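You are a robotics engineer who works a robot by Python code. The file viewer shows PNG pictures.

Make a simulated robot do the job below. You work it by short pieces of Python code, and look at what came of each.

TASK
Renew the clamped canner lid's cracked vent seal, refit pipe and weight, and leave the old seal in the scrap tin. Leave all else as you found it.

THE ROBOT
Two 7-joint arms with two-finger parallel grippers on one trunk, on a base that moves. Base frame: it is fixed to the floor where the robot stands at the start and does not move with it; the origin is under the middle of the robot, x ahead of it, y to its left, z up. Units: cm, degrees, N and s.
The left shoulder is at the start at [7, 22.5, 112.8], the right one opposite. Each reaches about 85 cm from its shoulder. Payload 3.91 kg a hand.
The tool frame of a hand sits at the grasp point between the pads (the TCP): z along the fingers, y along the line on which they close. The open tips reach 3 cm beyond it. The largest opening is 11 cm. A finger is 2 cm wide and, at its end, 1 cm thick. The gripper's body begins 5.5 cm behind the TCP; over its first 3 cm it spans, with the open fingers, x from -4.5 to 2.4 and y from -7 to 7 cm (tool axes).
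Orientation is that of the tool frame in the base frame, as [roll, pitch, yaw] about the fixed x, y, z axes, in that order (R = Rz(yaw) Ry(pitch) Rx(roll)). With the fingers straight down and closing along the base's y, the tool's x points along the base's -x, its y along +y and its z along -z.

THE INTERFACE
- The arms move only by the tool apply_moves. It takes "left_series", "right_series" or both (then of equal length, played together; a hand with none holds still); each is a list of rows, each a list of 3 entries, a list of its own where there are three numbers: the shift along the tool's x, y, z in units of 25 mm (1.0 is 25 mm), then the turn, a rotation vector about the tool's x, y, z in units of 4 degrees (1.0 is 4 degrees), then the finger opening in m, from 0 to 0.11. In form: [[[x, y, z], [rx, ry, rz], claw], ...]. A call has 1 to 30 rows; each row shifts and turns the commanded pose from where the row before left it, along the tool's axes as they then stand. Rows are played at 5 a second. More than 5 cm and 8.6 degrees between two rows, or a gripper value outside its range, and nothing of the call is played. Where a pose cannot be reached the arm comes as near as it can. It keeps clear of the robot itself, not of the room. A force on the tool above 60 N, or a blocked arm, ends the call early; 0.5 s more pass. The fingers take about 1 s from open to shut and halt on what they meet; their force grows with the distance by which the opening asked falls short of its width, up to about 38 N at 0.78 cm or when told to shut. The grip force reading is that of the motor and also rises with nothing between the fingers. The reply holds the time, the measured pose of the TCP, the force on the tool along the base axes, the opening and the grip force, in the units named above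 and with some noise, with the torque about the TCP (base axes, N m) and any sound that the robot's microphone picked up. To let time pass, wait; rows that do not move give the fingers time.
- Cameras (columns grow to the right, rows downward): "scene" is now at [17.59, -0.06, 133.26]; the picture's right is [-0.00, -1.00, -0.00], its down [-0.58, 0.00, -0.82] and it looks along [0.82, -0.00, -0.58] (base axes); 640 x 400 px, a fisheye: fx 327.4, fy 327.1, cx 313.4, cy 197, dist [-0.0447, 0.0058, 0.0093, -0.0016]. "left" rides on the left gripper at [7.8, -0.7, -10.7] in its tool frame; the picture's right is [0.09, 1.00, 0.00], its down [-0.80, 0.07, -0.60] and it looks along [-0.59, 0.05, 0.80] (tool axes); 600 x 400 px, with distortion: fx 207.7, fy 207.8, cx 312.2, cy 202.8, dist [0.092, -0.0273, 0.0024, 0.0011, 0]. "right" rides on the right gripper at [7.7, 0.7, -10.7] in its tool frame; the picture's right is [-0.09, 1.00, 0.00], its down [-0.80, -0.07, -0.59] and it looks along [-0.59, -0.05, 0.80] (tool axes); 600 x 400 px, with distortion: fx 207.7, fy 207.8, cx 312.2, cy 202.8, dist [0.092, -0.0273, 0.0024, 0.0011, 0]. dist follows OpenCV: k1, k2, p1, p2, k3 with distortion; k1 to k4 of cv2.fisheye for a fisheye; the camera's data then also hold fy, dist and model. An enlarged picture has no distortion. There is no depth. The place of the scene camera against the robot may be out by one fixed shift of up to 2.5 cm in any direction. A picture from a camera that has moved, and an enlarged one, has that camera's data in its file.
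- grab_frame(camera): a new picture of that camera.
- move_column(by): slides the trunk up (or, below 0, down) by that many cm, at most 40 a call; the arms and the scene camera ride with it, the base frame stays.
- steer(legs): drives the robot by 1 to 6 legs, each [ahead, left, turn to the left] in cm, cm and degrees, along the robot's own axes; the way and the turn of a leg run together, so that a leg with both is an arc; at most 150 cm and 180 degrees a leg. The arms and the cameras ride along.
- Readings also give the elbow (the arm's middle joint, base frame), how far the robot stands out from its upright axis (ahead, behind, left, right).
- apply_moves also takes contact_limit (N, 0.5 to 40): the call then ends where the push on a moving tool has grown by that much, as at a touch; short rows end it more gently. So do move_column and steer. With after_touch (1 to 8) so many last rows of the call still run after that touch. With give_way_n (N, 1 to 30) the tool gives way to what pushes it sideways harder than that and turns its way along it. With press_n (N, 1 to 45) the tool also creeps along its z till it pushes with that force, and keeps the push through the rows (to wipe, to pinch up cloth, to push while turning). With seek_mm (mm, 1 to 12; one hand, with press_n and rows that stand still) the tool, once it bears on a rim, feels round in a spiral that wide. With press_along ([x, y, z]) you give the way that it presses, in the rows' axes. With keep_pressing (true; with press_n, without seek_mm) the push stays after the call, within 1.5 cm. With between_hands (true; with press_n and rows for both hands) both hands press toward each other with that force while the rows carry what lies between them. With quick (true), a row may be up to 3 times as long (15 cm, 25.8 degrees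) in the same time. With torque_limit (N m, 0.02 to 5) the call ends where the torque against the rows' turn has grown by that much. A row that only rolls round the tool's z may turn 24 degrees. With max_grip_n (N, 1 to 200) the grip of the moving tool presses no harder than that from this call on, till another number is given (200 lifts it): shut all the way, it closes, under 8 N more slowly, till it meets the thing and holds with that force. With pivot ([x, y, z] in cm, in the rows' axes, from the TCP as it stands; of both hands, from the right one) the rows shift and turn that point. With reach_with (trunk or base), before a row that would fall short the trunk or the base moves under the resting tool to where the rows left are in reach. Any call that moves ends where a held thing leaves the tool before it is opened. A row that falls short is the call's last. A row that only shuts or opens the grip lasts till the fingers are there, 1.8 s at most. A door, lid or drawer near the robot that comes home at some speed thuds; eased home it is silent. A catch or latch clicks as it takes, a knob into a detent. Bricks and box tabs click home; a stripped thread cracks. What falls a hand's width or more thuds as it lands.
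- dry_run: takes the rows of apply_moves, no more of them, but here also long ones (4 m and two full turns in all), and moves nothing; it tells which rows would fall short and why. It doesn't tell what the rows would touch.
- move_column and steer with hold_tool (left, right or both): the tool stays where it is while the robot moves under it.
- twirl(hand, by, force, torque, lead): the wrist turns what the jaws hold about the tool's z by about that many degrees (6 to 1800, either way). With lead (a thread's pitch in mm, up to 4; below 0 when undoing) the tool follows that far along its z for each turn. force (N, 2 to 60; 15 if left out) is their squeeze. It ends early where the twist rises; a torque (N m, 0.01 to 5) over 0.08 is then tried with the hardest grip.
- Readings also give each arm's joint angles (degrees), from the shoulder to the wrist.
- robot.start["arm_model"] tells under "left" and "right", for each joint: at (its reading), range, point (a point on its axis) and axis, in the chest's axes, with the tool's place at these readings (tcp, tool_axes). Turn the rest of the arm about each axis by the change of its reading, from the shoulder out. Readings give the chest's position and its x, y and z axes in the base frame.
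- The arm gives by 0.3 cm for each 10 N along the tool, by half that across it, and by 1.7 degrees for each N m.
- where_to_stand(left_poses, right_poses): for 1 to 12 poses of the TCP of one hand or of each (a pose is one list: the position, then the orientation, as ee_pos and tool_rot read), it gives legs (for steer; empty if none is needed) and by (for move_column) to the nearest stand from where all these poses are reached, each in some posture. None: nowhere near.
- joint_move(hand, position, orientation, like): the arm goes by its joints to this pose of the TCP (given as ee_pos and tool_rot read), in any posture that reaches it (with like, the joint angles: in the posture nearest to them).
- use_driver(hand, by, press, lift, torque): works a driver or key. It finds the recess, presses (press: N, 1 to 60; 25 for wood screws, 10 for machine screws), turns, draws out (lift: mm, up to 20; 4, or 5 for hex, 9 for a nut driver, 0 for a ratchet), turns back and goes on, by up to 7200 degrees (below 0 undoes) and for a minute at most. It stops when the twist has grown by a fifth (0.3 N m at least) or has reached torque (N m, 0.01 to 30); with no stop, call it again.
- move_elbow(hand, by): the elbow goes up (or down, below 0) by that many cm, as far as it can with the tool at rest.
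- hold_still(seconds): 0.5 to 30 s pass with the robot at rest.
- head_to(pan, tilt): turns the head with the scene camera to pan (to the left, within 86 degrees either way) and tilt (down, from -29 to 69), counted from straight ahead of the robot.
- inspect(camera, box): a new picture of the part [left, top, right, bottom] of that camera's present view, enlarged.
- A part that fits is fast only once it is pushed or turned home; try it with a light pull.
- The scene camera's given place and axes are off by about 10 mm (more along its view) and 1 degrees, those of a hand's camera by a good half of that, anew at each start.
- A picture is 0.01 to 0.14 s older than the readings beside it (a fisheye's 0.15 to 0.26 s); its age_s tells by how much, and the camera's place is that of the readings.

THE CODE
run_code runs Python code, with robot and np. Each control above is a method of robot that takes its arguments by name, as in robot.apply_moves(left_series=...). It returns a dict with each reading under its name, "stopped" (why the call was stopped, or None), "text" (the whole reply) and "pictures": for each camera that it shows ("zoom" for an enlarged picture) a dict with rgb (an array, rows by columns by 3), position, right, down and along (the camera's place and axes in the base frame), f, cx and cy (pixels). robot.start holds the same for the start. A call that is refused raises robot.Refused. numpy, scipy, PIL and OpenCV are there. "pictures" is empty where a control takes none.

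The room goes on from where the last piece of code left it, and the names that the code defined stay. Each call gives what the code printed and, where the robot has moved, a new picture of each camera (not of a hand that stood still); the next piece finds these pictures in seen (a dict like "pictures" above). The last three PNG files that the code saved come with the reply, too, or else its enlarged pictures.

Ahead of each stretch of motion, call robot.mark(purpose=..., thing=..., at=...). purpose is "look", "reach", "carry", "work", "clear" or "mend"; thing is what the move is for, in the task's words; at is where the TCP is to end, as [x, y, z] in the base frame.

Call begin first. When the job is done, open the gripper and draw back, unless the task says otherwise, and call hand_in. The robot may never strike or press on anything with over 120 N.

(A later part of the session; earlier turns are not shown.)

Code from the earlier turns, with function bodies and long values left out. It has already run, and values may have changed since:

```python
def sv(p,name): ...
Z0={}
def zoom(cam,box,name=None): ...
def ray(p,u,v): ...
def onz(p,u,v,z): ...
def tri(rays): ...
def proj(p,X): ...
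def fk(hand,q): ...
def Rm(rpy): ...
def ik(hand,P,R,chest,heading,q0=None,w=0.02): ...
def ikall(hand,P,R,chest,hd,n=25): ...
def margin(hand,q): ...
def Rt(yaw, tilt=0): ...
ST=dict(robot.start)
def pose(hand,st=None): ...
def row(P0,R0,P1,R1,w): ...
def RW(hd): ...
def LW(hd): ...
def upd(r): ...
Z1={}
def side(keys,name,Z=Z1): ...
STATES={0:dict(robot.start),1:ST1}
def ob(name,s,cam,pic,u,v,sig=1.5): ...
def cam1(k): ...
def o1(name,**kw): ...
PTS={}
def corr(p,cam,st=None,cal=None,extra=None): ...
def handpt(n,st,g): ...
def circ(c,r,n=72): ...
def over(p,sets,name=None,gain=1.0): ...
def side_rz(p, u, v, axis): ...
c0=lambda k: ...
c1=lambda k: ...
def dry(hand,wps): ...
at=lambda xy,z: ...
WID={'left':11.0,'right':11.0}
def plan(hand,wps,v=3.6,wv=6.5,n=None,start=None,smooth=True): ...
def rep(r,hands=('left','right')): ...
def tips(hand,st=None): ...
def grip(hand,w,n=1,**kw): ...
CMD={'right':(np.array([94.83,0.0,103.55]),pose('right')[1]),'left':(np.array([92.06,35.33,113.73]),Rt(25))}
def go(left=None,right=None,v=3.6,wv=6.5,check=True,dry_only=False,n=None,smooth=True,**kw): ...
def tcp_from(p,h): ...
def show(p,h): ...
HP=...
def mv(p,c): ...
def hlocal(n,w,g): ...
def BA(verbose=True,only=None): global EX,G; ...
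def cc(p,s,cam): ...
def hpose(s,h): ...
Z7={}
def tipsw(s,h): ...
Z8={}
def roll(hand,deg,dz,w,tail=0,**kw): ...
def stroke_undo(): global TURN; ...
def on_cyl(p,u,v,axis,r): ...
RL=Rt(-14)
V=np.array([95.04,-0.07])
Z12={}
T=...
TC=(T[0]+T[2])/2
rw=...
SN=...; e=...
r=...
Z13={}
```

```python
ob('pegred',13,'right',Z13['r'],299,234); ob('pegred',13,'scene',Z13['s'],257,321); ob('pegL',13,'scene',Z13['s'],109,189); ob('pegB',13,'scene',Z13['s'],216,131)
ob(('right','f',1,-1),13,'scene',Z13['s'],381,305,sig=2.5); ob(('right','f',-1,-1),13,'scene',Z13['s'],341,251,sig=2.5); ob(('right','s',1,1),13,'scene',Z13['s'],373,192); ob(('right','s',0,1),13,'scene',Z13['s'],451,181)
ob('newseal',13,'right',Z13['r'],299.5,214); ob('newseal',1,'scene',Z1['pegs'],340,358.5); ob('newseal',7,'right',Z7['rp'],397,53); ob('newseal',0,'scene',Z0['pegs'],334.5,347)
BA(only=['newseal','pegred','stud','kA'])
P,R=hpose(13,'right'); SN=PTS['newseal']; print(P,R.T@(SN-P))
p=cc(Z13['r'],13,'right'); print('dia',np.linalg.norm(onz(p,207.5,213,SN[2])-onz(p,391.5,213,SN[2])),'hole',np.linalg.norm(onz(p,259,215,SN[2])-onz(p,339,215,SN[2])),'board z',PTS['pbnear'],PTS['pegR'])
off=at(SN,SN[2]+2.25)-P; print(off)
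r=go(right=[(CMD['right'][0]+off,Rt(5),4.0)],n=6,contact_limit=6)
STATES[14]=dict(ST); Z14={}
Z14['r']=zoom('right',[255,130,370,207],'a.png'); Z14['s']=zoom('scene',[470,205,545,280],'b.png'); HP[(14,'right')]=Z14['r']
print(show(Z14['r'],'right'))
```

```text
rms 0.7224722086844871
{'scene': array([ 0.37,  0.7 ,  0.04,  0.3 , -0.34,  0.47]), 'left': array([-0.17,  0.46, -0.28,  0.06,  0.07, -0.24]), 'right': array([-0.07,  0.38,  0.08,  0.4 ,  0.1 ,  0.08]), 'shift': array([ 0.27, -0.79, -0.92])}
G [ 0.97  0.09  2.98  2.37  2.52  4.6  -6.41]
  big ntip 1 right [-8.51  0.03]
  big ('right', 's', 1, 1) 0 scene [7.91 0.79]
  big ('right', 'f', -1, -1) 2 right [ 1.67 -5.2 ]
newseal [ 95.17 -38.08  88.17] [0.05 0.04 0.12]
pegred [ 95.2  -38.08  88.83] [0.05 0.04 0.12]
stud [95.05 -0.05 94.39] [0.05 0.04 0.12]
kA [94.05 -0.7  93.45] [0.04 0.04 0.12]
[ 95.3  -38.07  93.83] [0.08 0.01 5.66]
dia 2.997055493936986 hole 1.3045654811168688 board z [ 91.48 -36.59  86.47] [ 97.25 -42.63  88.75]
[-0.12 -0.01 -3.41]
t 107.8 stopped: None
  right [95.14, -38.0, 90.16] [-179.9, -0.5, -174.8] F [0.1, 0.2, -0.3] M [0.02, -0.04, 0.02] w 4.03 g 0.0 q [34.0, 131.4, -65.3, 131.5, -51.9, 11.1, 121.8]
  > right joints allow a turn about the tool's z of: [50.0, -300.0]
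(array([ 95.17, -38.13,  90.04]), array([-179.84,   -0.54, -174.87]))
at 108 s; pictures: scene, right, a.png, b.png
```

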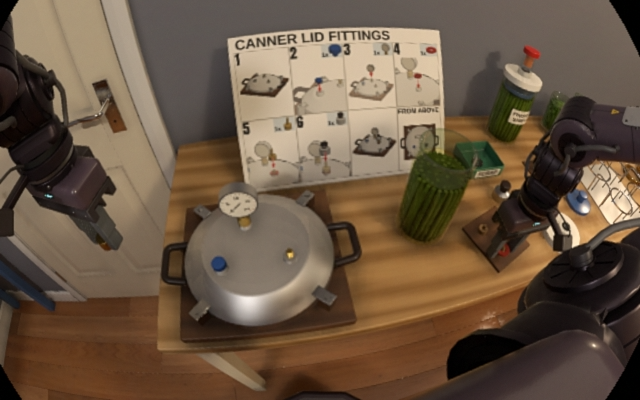

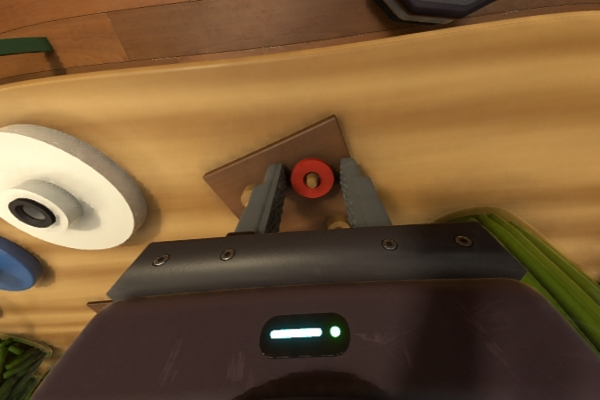

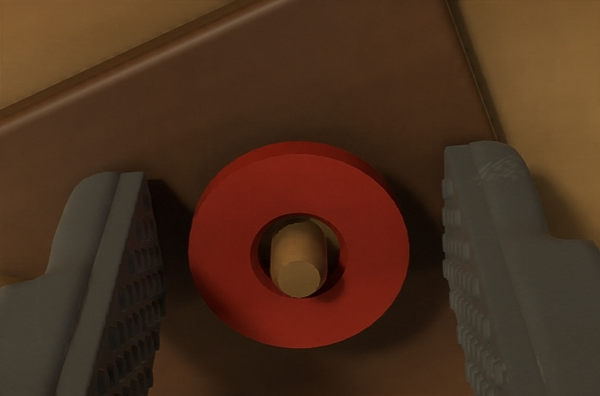

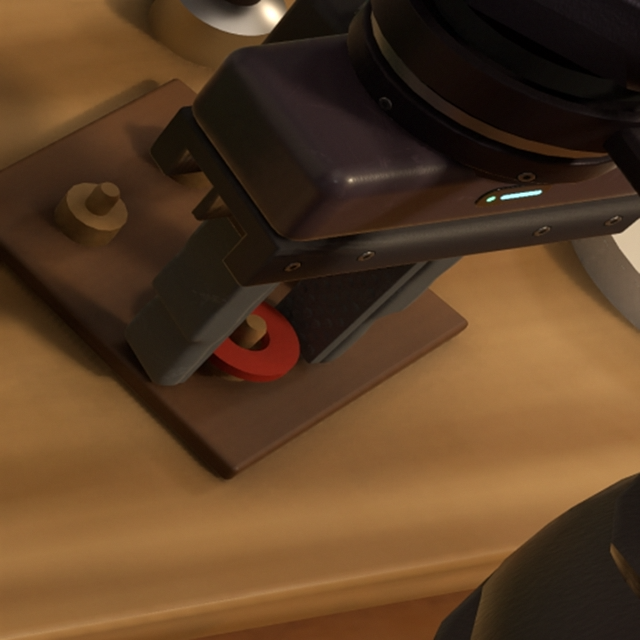

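```python
r=go(right=[(CMD['right'][0]+[0,0.04,0.32],Rt(5),3.5)],n=1)
r=grip('right',0,max_grip_n=10)
Z14['r2']=zoom('right',[255,130,370,207],'a.png'); print(show(Z14['r2'],'right'))
if 2.6<r['right_width']<3.2:
    robot.mark(purpose='carry',thing='new vent seal, onto the vent stud',at=[95.04,-0.05,95.7])
    CMD['right']=(tcp_from(Z14['r2'],'right')[0],Rt(5))
    P=CMD['right'][0]
    rw=[(P+[0,0,3],Rt(5),0),(P+[0,0,8],Rt(6),0),(np.array([96.5,-37.5,107]),Rt(12),0),(np.array([99,-31,112]),Rt(22),0),(np.array([99.5,-20,112.5]),Rt(32),0),(np.array([98,-9,110.5]),Rt(40),0),(at(V+[.3,-1.2],105),Rt(45),0),(at(V+[.2,.1],98.2),Rt(46),0)]
    go(right=rw,v=3.2,dry_only=True)
```

```text
t 108.4 stopped: None
  right [95.32, -37.99, 90.47] [-179.9, -0.6, -174.9] F [-0.1, -0.1, -0.1] M [0.03, 0.01, 0.03] w 3.75 g 0.0 q [34.2, 131.7, -64.7, 131.7, -52.4, 11.6, 121.9]
  > right joints allow a turn about the tool's z of: [50.0, -300.0]
t 109.4 stopped: None
  right [95.34, -38.01, 90.5] [179.9, -0.3, -174.8] F [-0.3, -0.6, 0.2] M [-0.02, -0.02, 0.0] w 2.8 g 10.0 q [34.3, 131.8, -64.9, 131.7, -52.2, 11.6, 121.8]
  > right joints allow a turn about the tool's z of: [50.0, -300.0]
(array([ 95.1 , -38.01,  90.57]), array([-180.  ,   -0.37, -174.82]))
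22 rows; dry: every row is in reach
at 109 s; pictures: scene, right, a.png
```

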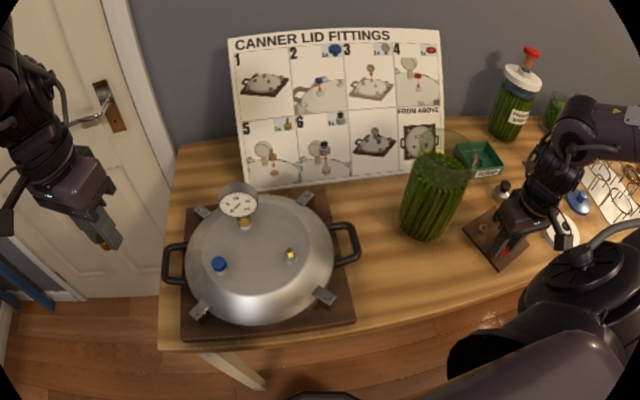

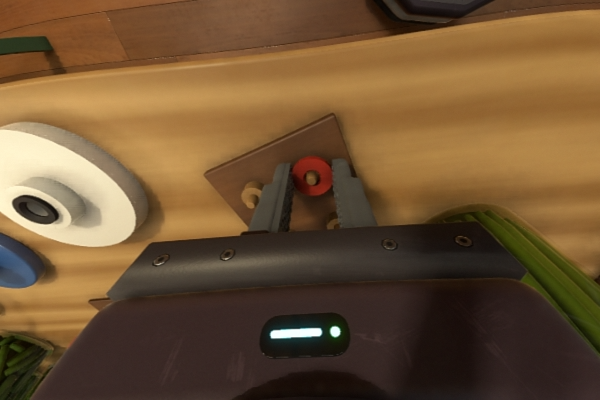

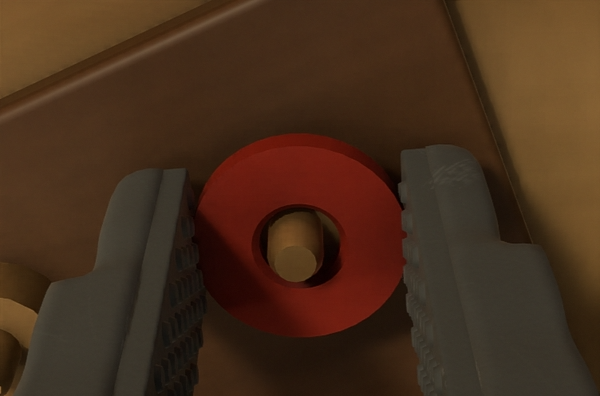

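```python
r=go(right=rw,v=3.2)
STATES[15]=dict(ST); Z15={}
Z15['r']=zoom('right',[255,130,370,207],'a.png'); Z15['s']=zoom('scene',[255,205,325,275],'b.png'); Z15['l']=zoom('left',[100,155,190,215],'c.png'); HP[(15,'right')]=Z15['r']; HP[(15,'left')]=Z15['l']
print(show(Z15['r'],'right'))
```

```text
t 114.3 stopped: None
  right [95.34, -0.06, 98.1] [179.9, -0.6, -134.3] F [0.6, 0.3, 0.3] M [-0.02, 0.03, -0.02] w 2.8 g 9.8 q [-46.7, 142.7, 57.5, 129.2, -65.9, 23.9, 156.4]
  > right joints allow a turn about the tool's z of: [20.0, -330.0]
(array([95.24, -0.05, 98.26]), array([ 179.78,   -0.68, -134.37]))
at 114 s; pictures: scene, right, a.png, b.png, c.png
```

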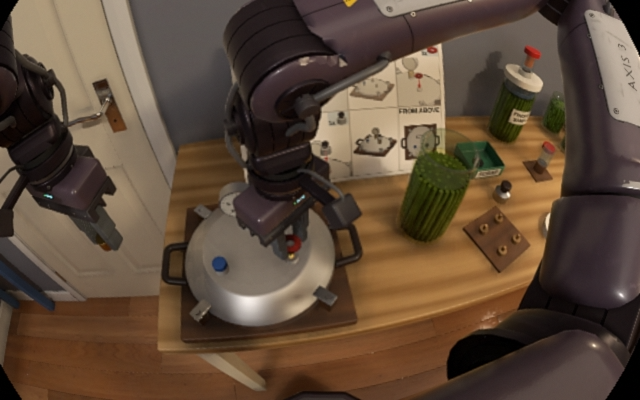

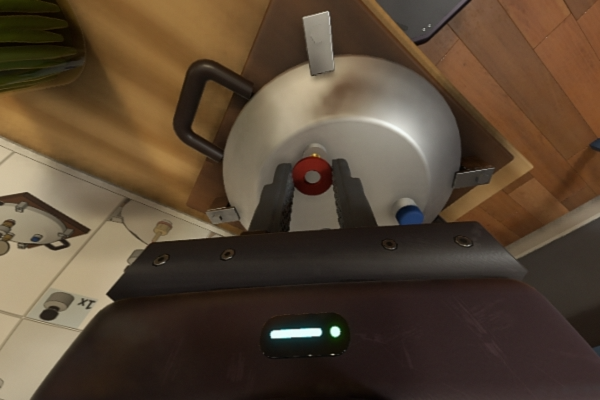

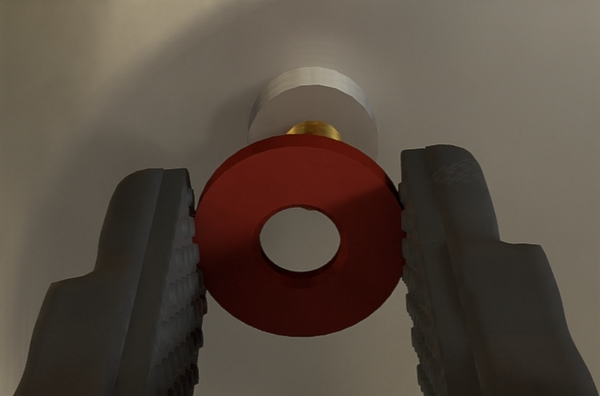

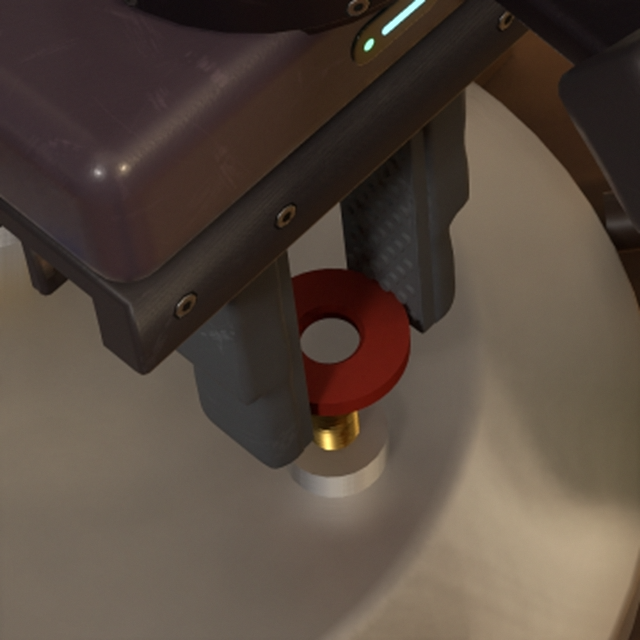

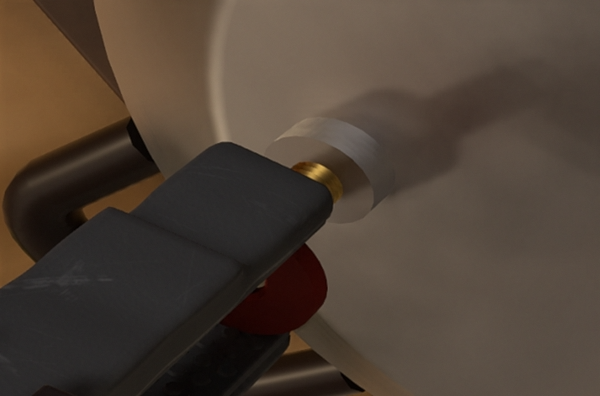

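```python
def fitc(p,pts,z):
    X=np.array([onz(p,u,v,z)[:2] for u,v in pts]); A=np.c_[2*X,np.ones(len(X))]; s=np.linalg.lstsq(A,(X**2).sum(1),rcond=None)[0]
    return s[:2],float(np.sqrt(s[2]+s[:2]@s[:2]))
p=cc(Z15['r'],15,'right'); P,R=tcp_from(Z15['r'],'right'); zs=P[2]-2.37
b=fitc(p,[(249,131),(270,98),(313,85),(355,99),(377,133)],93.03); s=fitc(p,[(300,147),(300,337),(250,158),(350,158),(230,311),(370,311)],zs); print('hand cam boss',b,'seal',s,b[0]-s[0])
over(p,[circ(at(b[0],93.03),b[1]),circ(at(s[0],zs),s[1]),circ(at(b[0],93.03),.48),circ(at(s[0],zs),.65),circ(at(b[0],92.3),b[1])],'a.png',1.5)
q=cc(Z15['s'],15,'scene'); b2=onz(q,337,430,93.03); s2=onz(q,329.5,335,zs); print('scene',b2,s2,b2-s2)
over(q,[circ(b2,b[1]),circ(s2,s[1]),circ(b2,.48),circ(s2,.65),circ(b2-[0,0,.73],b[1])],'b.png',1.3)
print(tri([ray(p,*proj(p,at(s[0],zs))),ray(q,329.5,335)]),tri([ray(p,*proj(p,at(b[0],93.03))),ray(q,337,430)]))
```

```text
hand cam boss (array([94.95, -0.  ]), 1.0565835907432952) seal (array([95.26, -0.02]), 1.487329987523554) [-0.31  0.02]
scene [94.99 -0.09 93.03] [95.36 -0.12 95.89] [-0.37  0.04 -2.86]
(array([95.11, -0.15, 96.26]), [0.01, 0.01]) (array([94.86, -0.09, 93.28]), [0.02, 0.02])
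at 114 s; pictures: a.png, b.png
```

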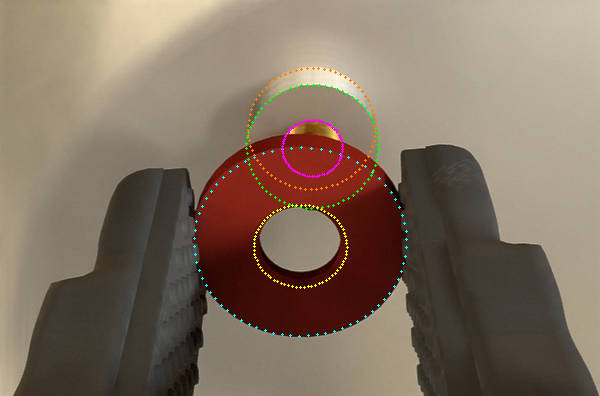

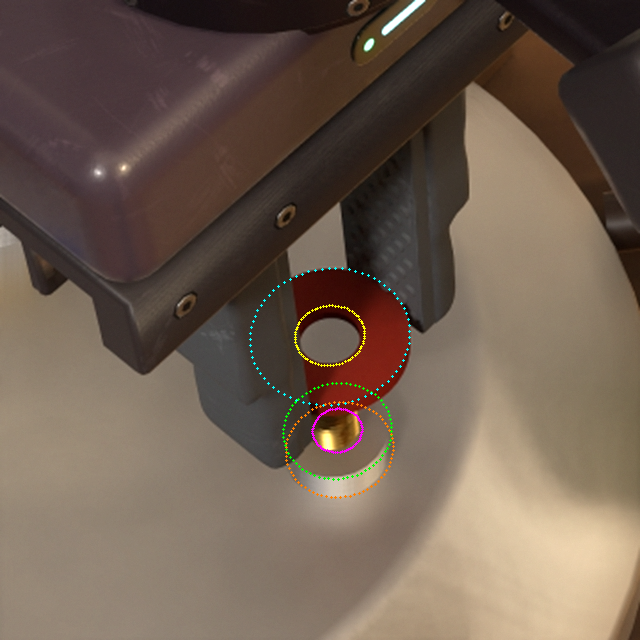

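```python
r=go(right=[(CMD['right'][0]+[-0.25,0.03,-0.9],Rt(46),0)],n=3,contact_limit=3)
STATES[16]=dict(ST); Z16={}
Z16['r']=zoom('right',[255,130,370,207],'a.png'); Z16['s']=zoom('scene',[255,205,325,275],'b.png')
print(show(Z16['r'],'right'))
```

```text
t 115.4 stopped: None
  right [95.09, 0.14, 97.21] [179.9, -0.7, -134.3] F [-1.4, -1.0, 0.1] M [0.0, 0.0, 0.02] w 2.8 g 10.2 q [-47.8, 143.2, 57.0, 129.5, -65.0, 22.4, 157.1]
  > right joints allow a turn about the tool's z of: [20.0, -330.0]
(array([95.04, -0.06, 97.29]), array([ 179.82,   -0.7 , -134.19]))
at 115 s; pictures: scene, right, a.png, b.png
```

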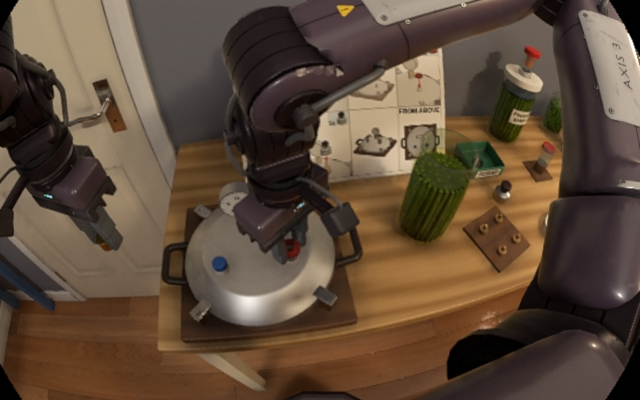

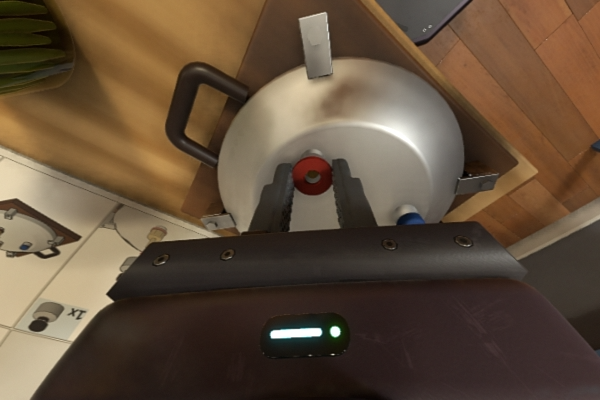

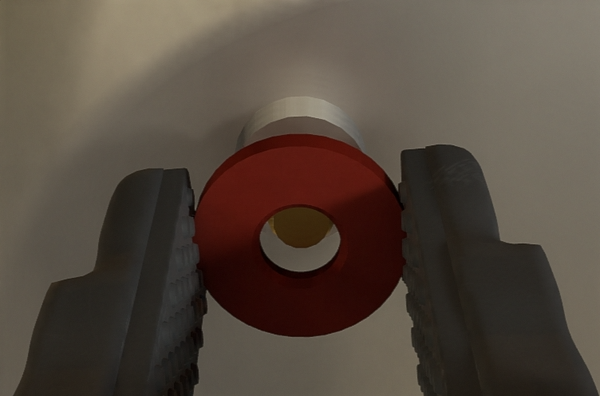

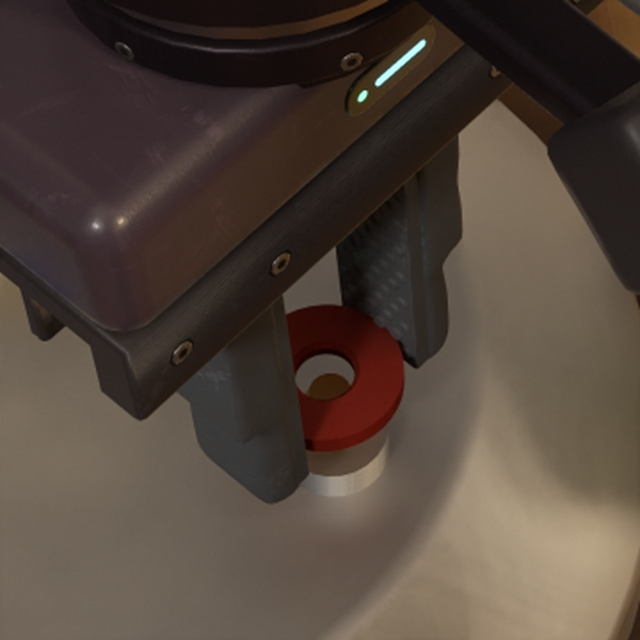

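```python
P=CMD['right'][0]
r=go(right=[(P+[-0.05,-0.07,-0.25],Rt(46),0),(P+[-0.03,-0.09,-1.75],Rt(46),0)],n=8,contact_limit=3.5)
Z16['r2']=zoom('right',[255,130,370,207],'a.png'); Z16['s2']=zoom('scene',[255,205,325,275],'b.png'); Z16['l2']=zoom('left',[100,155,190,215],'c.png')
print(show(Z16['r2'],'right'))
```

```text
t 117.6 stopped: stopped in row 8 (right hand): the force on the tool changed by as much as was asked; the commanded pose now lies on the row's line, as far along as the tool got
  right [94.96, 0.12, 95.71] [179.9, -0.7, -134.3] F [-0.2, -0.9, -0.3] M [-0.02, 0.04, -0.01] w 2.8 g 10.2 q [-49.7, 144.0, 55.7, 129.4, -63.5, 19.7, 157.4]
  > right joints allow a turn about the tool's z of: [10.0, -330.0]
  > stopped in row 8 (right hand): the force on the tool changed by as much as was asked; the commanded pose now lies on the row's line, as far along as the tool got
(array([94.98,  0.09, 95.65]), array([ 179.85,   -0.61, -134.3 ]))
at 118 s; pictures: scene, right, a.png, b.png, c.png
```

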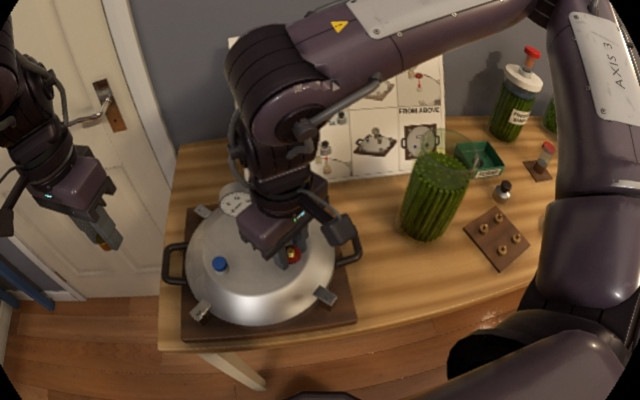

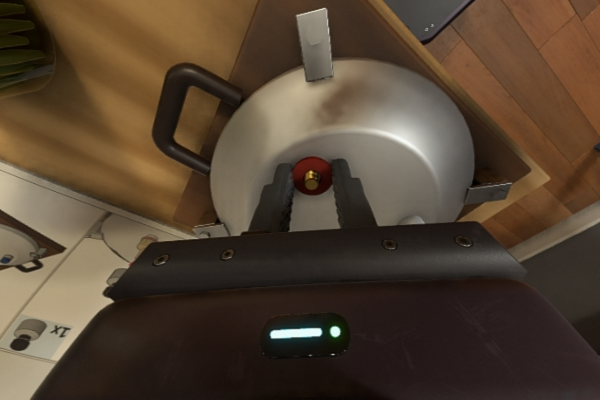

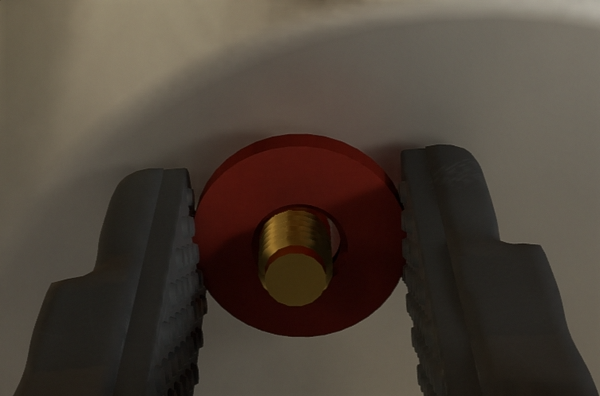

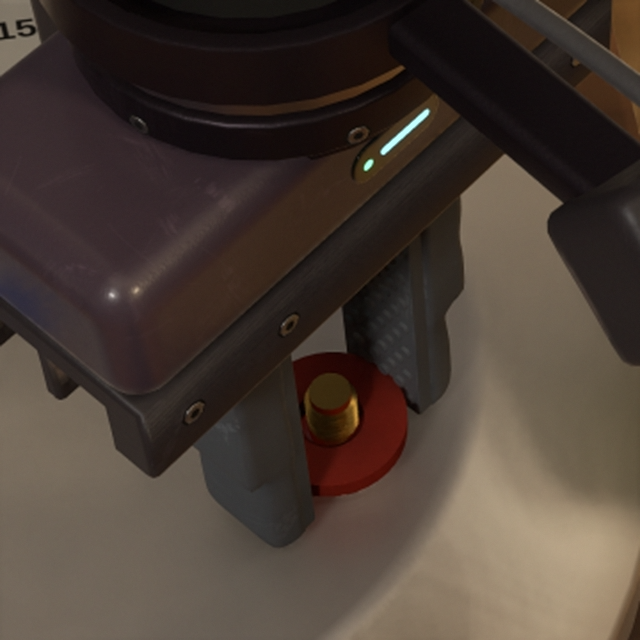

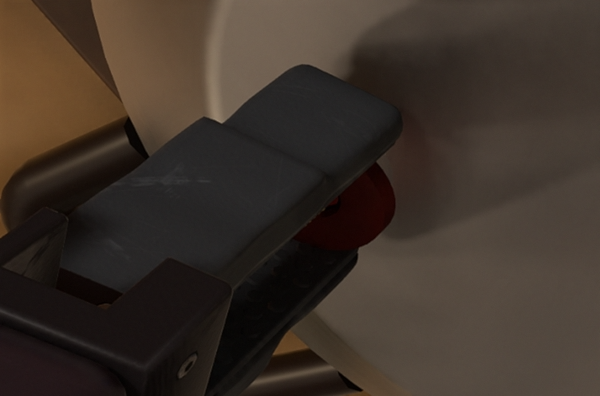

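```python
robot.mark(purpose='clear',thing='new vent seal',at=[104,-31,112])
r=grip('right',4.4)
CMD['right']=(tcp_from(Z16['r2'],'right')[0],Rt(46))
print(show(Z16['l2'],'left'),CMD['left'][0])
CMD['left']=(tcp_from(Z16['l2'],'left')[0],RL)
robot.mark(purpose='carry',thing='vent pipe, onto the stud',at=[95.05,-0.05,97.2])
P=CMD['right'][0]
rw=[(P+[0,0,3],Rt(46),4.4),(np.array([95.6,-2,105]),Rt(45),4.8),(np.array([98,-11,111.3]),Rt(39),5.2),(np.array([104,-31,112]),Rt(28),6)]
lw=[(np.array([92,14,106]),RL,0),(np.array([94,2.5,103.5]),RL,0),(at(V,99.2),RL,0)]
rr,pr=plan('right',rw,3.2,6.5,start=CMD['right']); lr,pl=plan('left',lw,2.8,6.5,start=CMD['left'])
k=7; lr=[[[0,0,0],[0,0,0],0.0]]*k+lr; pl=[CMD['left']]*k+pl
m=len(lr)-len(rr); rr=rr+[[[0,0,0],[0,0,0],0.06]]*m; pr=pr+[pr[-1]]*m
print(len(lr),m,[round(float(np.linalg.norm((a[0]-b[0])[:2]))) for a,b in zip(pl,pr)])
t=robot.dry_run(left_series=lr,right_series=rr)['text']; print(t)
if 'short' not in t:
    r=upd(robot.apply_moves(left_series=lr,right_series=rr)); rep(r); CMD['left']=lw[-1][:2]; CMD['right']=rw[-1][:2]; WID['right']=6
    STATES[17]=dict(ST); Z17={}
    Z17['l']=zoom('left',[265,115,365,210],'a.png'); Z17['rv']=zoom('right',[505,115,595,175],'b.png'); Z17['s']=zoom('scene',[255,205,325,275],'c.png'); print(show(Z17['l'],'left'))
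```

```text
t 118.3 stopped: None
  right [94.9, 0.04, 95.55] [179.9, -0.7, -134.3] F [0.4, 0.1, 0.3] M [-0.01, 0.0, -0.01] w 4.44 g 0.1 q [-49.8, 143.9, 55.6, 129.5, -63.5, 19.7, 157.3]
  > right joints allow a turn about the tool's z of: [10.0, -330.0]
(array([ 91.15,  23.04, 106.97]), array([179.92,   0.18, 166.08])) [ 91.  23. 107.]
19 4 [23, 23, 24, 25, 27, 30, 33, 35, 37, 37, 38, 38, 39, 38, 37, 35, 33, 33, 32]
every row is in reach
t 122.6 stopped: None
  left [95.02, -0.06, 99.19] [179.9, 0.1, 166.2] F [-0.4, 0.5, -0.8] M [0.03, 0.0, -0.01] w 2.63 g 17.8 q [125.3, -11.4, -107.2, 92.5, -63.3, 33.1, 157.8]
  right [104.22, -30.9, 112.01] [180.0, -0.2, -152.1] F [-0.4, 0.2, -0.4] M [-0.02, 0.02, 0.0] w 5.93 g 0.1 q [18.7, 138.7, -13.3, 115.7, -77.1, 45.5, 104.0]
  > left joints allow a turn about the tool's z of: [60.0, -20.0]
  > right joints allow a turn about the tool's z of: [70.0, -280.0]
(array([95.13,  0.09, 99.28]), array([179.94,   0.11, 166.18]))
at 123 s; pictures: scene, right, left, a.png, b.png, c.png
```

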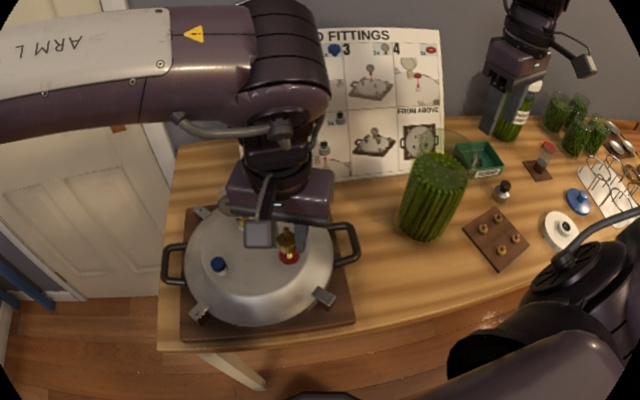

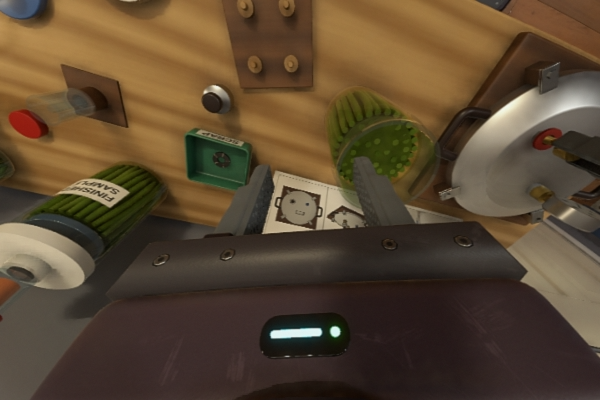

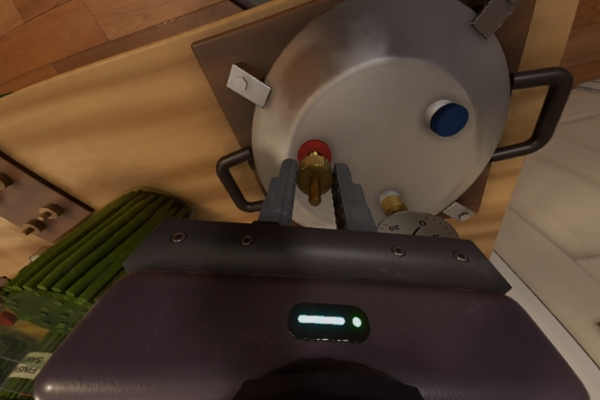

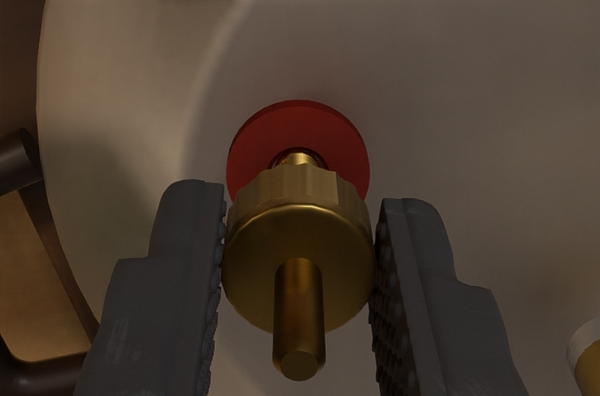

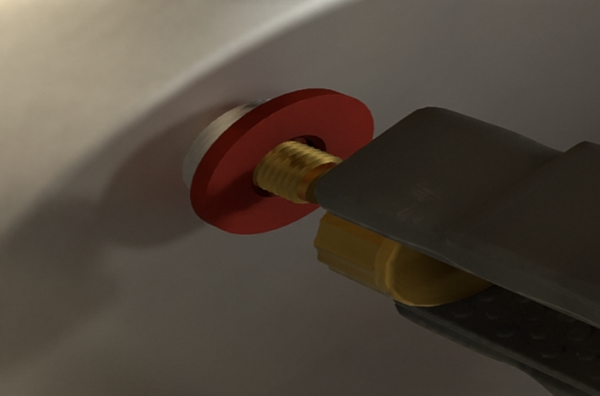

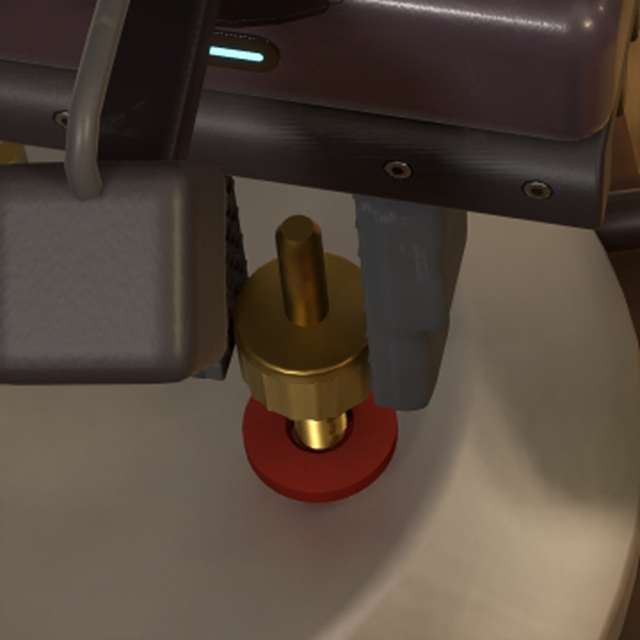

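```python
P9,R9=tcp_from(Z8['l4'],'left'); nb=R9.T@(at(V,94.0)-P9); print(nb)
P,R=tcp_from(Z17['l'],'left'); print('nut bottom now',P+R@nb)
q=cc(Z17['s'],17,'scene'); pl_=cc(Z17['l'],17,'left')
print('scene: stud',onz(q,322,429,93.43),'pipe tip',onz(q,298,228,P[2]+0.72),'nut top',onz(q,306,311,P[2]-1.9))
print('hand: seal',onz(pl_,298.5,175,93.43),'pipe tip',onz(pl_,299,366,P[2]+0.72),'nut top',onz(pl_,298,272,P[2]-1.9))
Pc=CMD['left'][0]
r=go(left=[(Pc+[0.02,-0.1,-0.9],RL,0),(Pc+[0.02,-0.1,-2.4],RL,0)],n=10,contact_limit=3.5)
Z17['l2']=zoom('left',[265,130,365,210],'a.png'); Z17['rv2']=zoom('right',[505,115,595,175],'b.png'); Z17['s2']=zoom('scene',[255,205,325,275],'c.png'); print(show(Z17['l2'],'left'))
```

```text
[ 0.04 -0.03  3.39]
nut bottom now [95.08  0.08 95.89]
scene: stud [94.86 -0.03 93.43] pipe tip [ 95.03  -0.05 100.  ] nut top [95.02 -0.   97.38]
hand: seal [95.16  0.12 93.43] pipe tip [ 95.24   0.06 100.  ] nut top [95.17  0.08 97.38]
t 124.6 stopped: stopped in row 8 (left hand): the force on the tool changed by as much as was asked; the commanded pose now lies on the row's line, as far along as the tool got
  left [95.0, -0.2, 97.69] [179.8, 0.1, 166.2] F [0.7, 0.5, 0.4] M [0.06, 0.0, -0.01] w 2.63 g 17.8 q [123.6, -12.4, -108.2, 92.0, -62.6, 31.4, 158.0]
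  > left joints allow a turn about the tool's z of: [60.0, -20.0]
  > stopped in row 8 (left hand): the force on the tool changed by as much as was asked; the commanded pose now lies on the row's line, as far along as the tool got
(array([95.25, -0.18, 97.6 ]), array([179.86,   0.07, 166.15]))
at 125 s; pictures: scene, left, a.png, b.png, c.png
```

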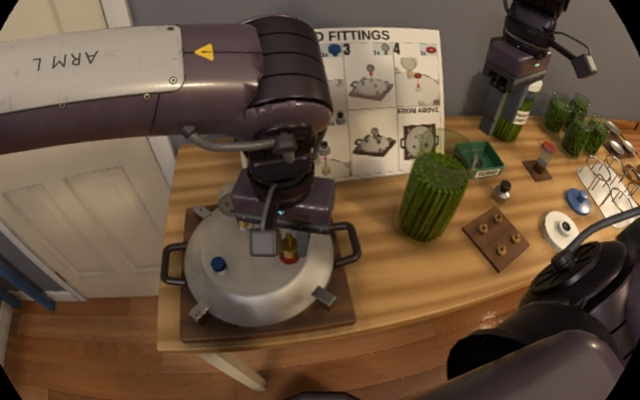

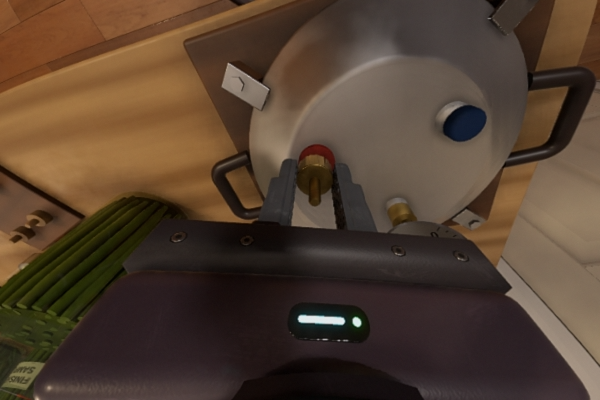

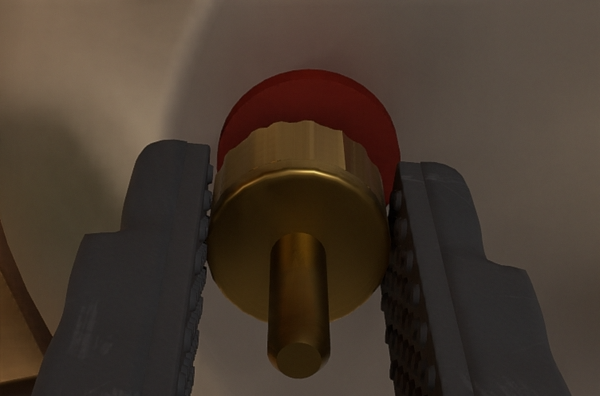

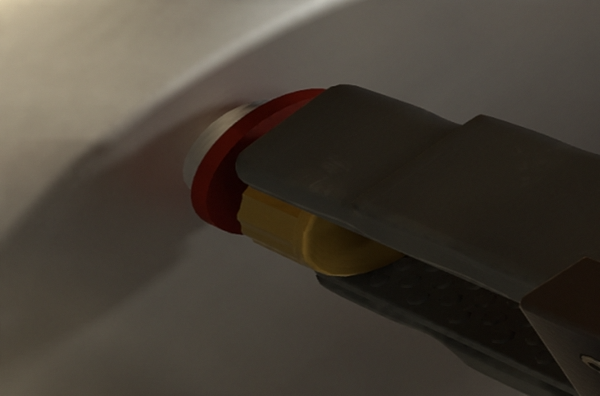

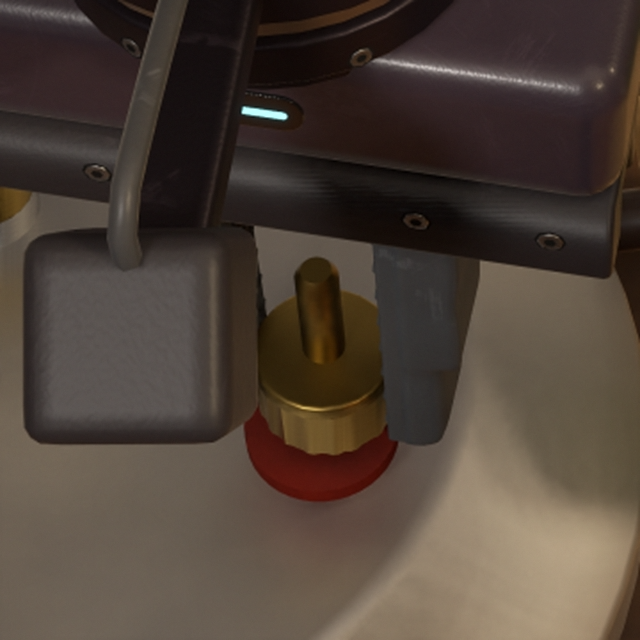

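```python
R=pose('left')[1]; d=R.T@np.array([-0.14,0.17,0])/2.5/2
rows=[[[float(d[0]),float(d[1]),0],[0,0,0],0]]*2+[[[0,0,0],[0,0,0],0]]*3
r=upd(robot.apply_moves(left_series=rows,press_n=3)); rep(r,['left'])
Z17['l3']=zoom('left',[265,130,365,210],'a.png'); Z17['rv3']=zoom('right',[505,115,595,175],'b.png'); Z17['s3']=zoom('scene',[255,205,325,275],'c.png'); print(show(Z17['l3'],'left'))
```

```text
t 126.0 stopped: None
  left [94.94, -0.12, 97.34] [179.8, 0.2, 166.2] F [2.0, 0.2, -0.6] M [0.02, -0.07, 0.04] w 2.63 g 17.7 q [123.2, -12.0, -108.3, 92.8, -62.5, 30.7, 158.3]
  > left joints allow a turn about the tool's z of: [60.0, -20.0]
(array([95.1 , -0.05, 97.45]), array([179.8 ,   0.18, 166.08]))
at 126 s; pictures: scene, a.png, b.png, c.png
```

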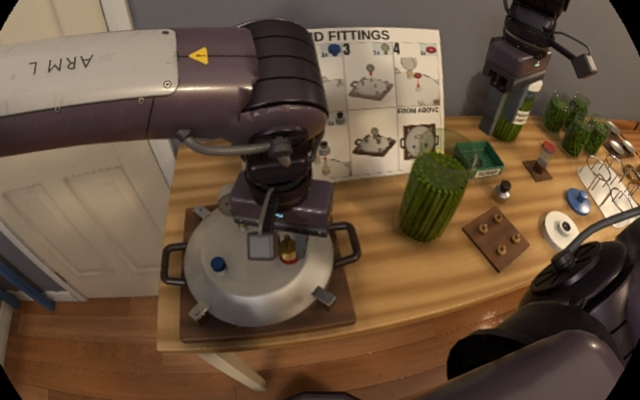

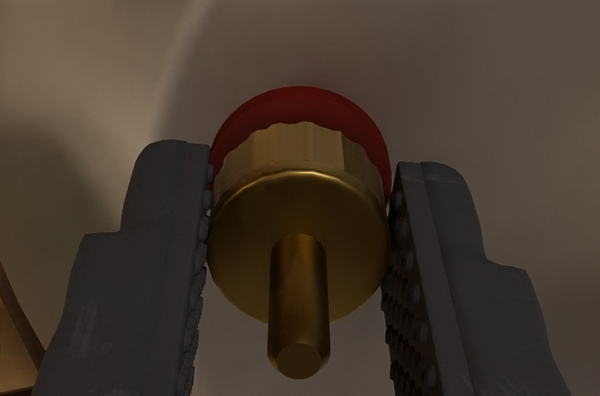

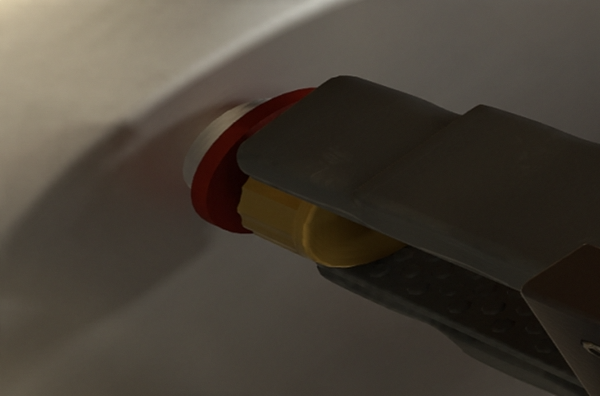

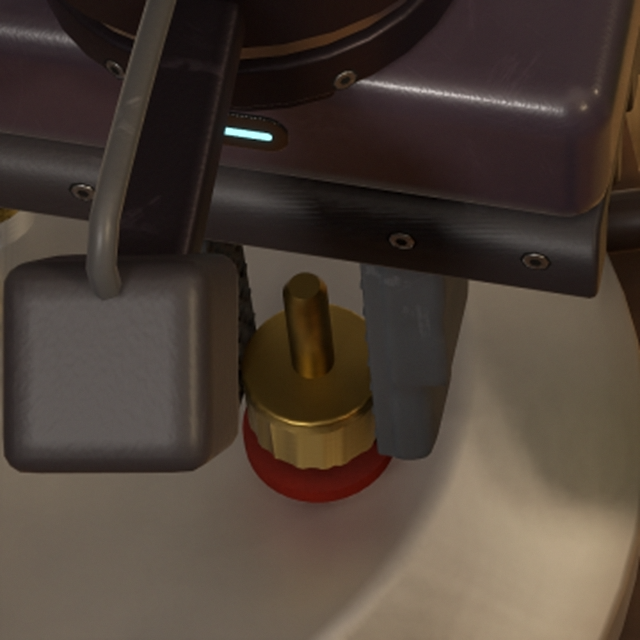

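```python
robot.mark(purpose='work',thing='vent pipe (screw on)',at=[95.05,-0.05,96.9])
r=roll('left',285,0,0,press_n=4,torque_limit=0.25)
if r:
    Z17['l4']=zoom('left',[265,130,365,210],'a.png'); Z17['rv4']=zoom('right',[505,115,595,175],'b.png'); Z17['s4']=zoom('scene',[255,205,325,275],'c.png'); print(show(Z17['l4'],'left'))
```

```text
t 128.8 stopped: stopped in row 10 (left hand): the arm was blocked (arm near the robot's body); the commanded pose is now the measured one
  left [95.0, -0.04, 97.04] [-179.8, -0.3, -35.3] F [2.2, 0.2, -0.5] M [0.02, -0.05, -0.05] w 2.63 g 18.1 q [134.8, -15.6, -118.2, 95.9, -43.1, 37.8, -33.1]
  > left joints allow a turn about the tool's z of: [0.0, -220.0]
  > stops so far: 1
  > stopped in row 10 (left hand): the arm was blocked (arm near the robot's body); the commanded pose is now the measured one
(array([95.26, -0.02, 97.12]), array([-179.83,   -0.49,  -35.31]))
at 129 s; pictures: scene, left, a.png, b.png, c.png
```

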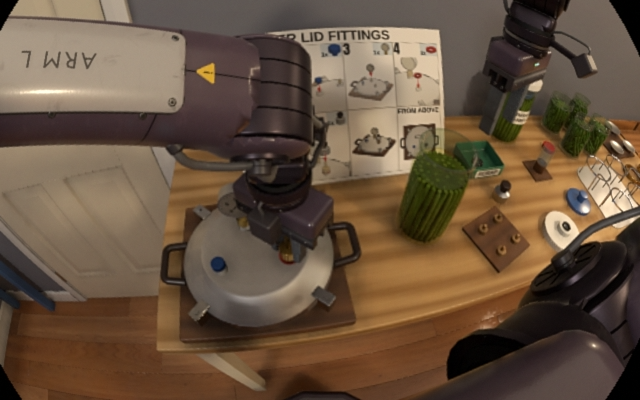

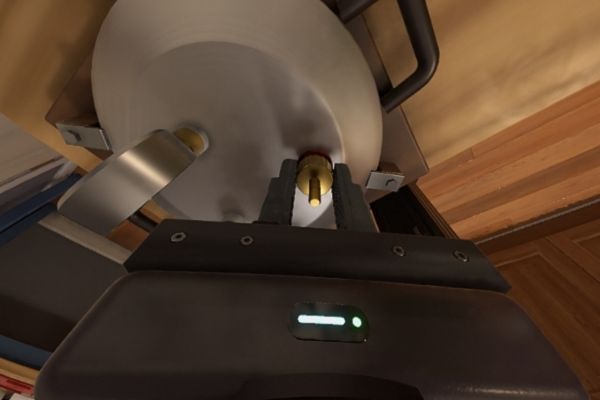

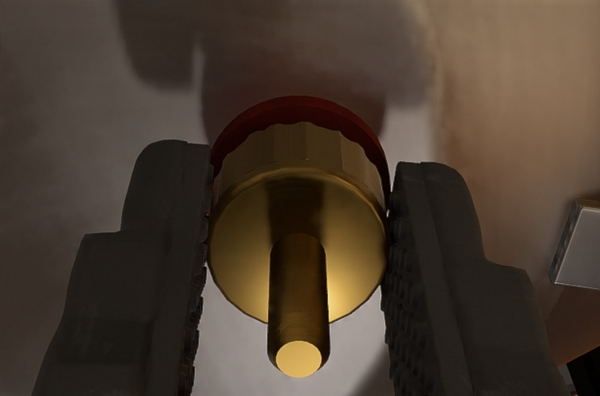

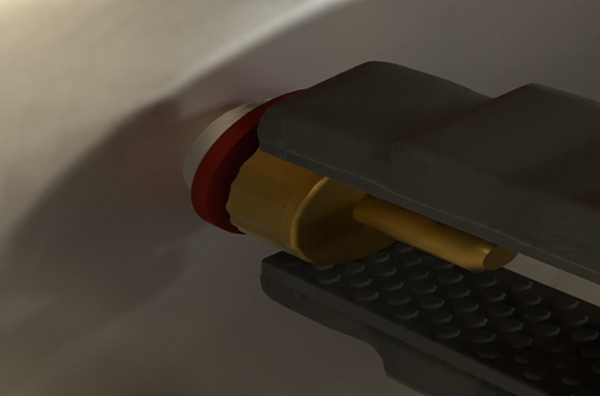

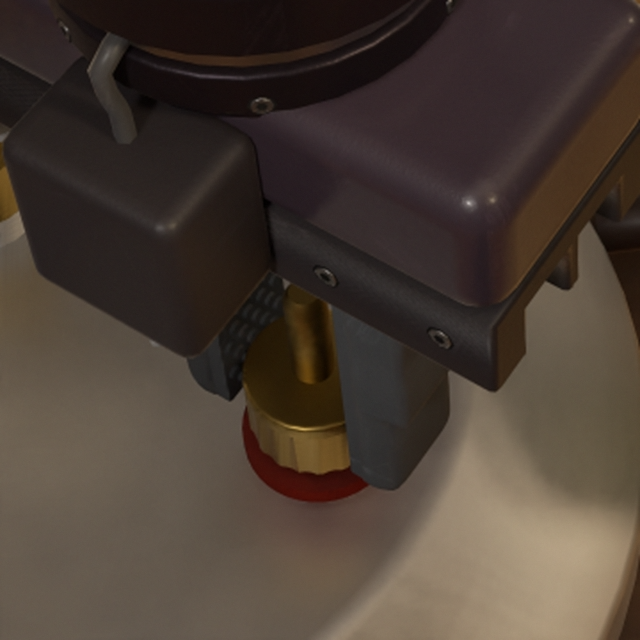

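```python
TURN=201
def stroke_on(back,fwd,lim=0.25,g=25):
    global TURN
    r=grip('left',3.7)
    r=roll('left',-back,0,3.7)
    if not r or r['stopped']: return None
    y0=r['left_tool_rot'][2]
    r=grip('left',0,max_grip_n=g)
    r=roll('left',fwd,0.125*fwd/360,0,torque_limit=lim)
    if r: TURN+=(y0-r['left_tool_rot'][2])%360
    return r
r=stroke_on(205,192)
print(TURN)
Z17['l5']=zoom('left',[265,130,365,210],'a.png'); Z17['rv5']=zoom('right',[505,115,595,175],'b.png'); Z17['s5']=zoom('scene',[255,205,325,275],'c.png'); print(show(Z17['l5'],'left'))
```

```text
t 130.6 stopped: None
  left [94.98, -0.08, 97.13] [-179.7, -0.3, -35.2] F [0.0, -0.6, -0.8] M [0.0, -0.01, -0.04] w 3.74 g 0.0 q [134.7, -15.5, -118.3, 96.0, -43.1, 37.9, -33.1]
  > left joints allow a turn about the tool's z of: [0.0, -220.0]
  > stops so far: 1
t 132.9 stopped: None
  left [94.95, -0.01, 97.2] [-179.9, 0.5, 170.1] F [-0.4, -0.1, -0.1] M [0.0, 0.04, 0.02] w 3.74 g 0.1 q [115.1, -10.3, -101.6, 90.5, -72.8, 23.8, 157.2]
  > left joints allow a turn about the tool's z of: [120.0, -20.0]
  > stops so far: 1
t 133.9 stopped: None
  left [94.95, -0.02, 97.19] [-179.9, 0.4, 170.2] F [-1.4, -1.0, 0.7] M [0.0, -0.01, 0.05] w 2.58 g 22.6 q [115.1, -10.4, -101.7, 90.3, -73.0, 24.1, 157.0]
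  > left joints allow a turn about the tool's z of: [120.0, -20.0]
  > stops so far: 1
t 136.0 stopped: None
  left [94.93, 0.06, 97.1] [179.8, -0.4, -22.3] F [-1.2, -1.7, -0.6] M [-0.04, 0.04, 0.02] w 2.58 g 22.1 q [132.4, -14.4, -116.5, 95.5, -46.8, 36.7, -22.5]
  > left joints allow a turn about the tool's z of: [0.0, -210.0]
  > stops so far: 1
393.4
(array([95.14, -0.12, 97.26]), array([179.72,  -0.32, -22.33]))
at 136 s; pictures: scene, left, a.png, b.png, c.png
```

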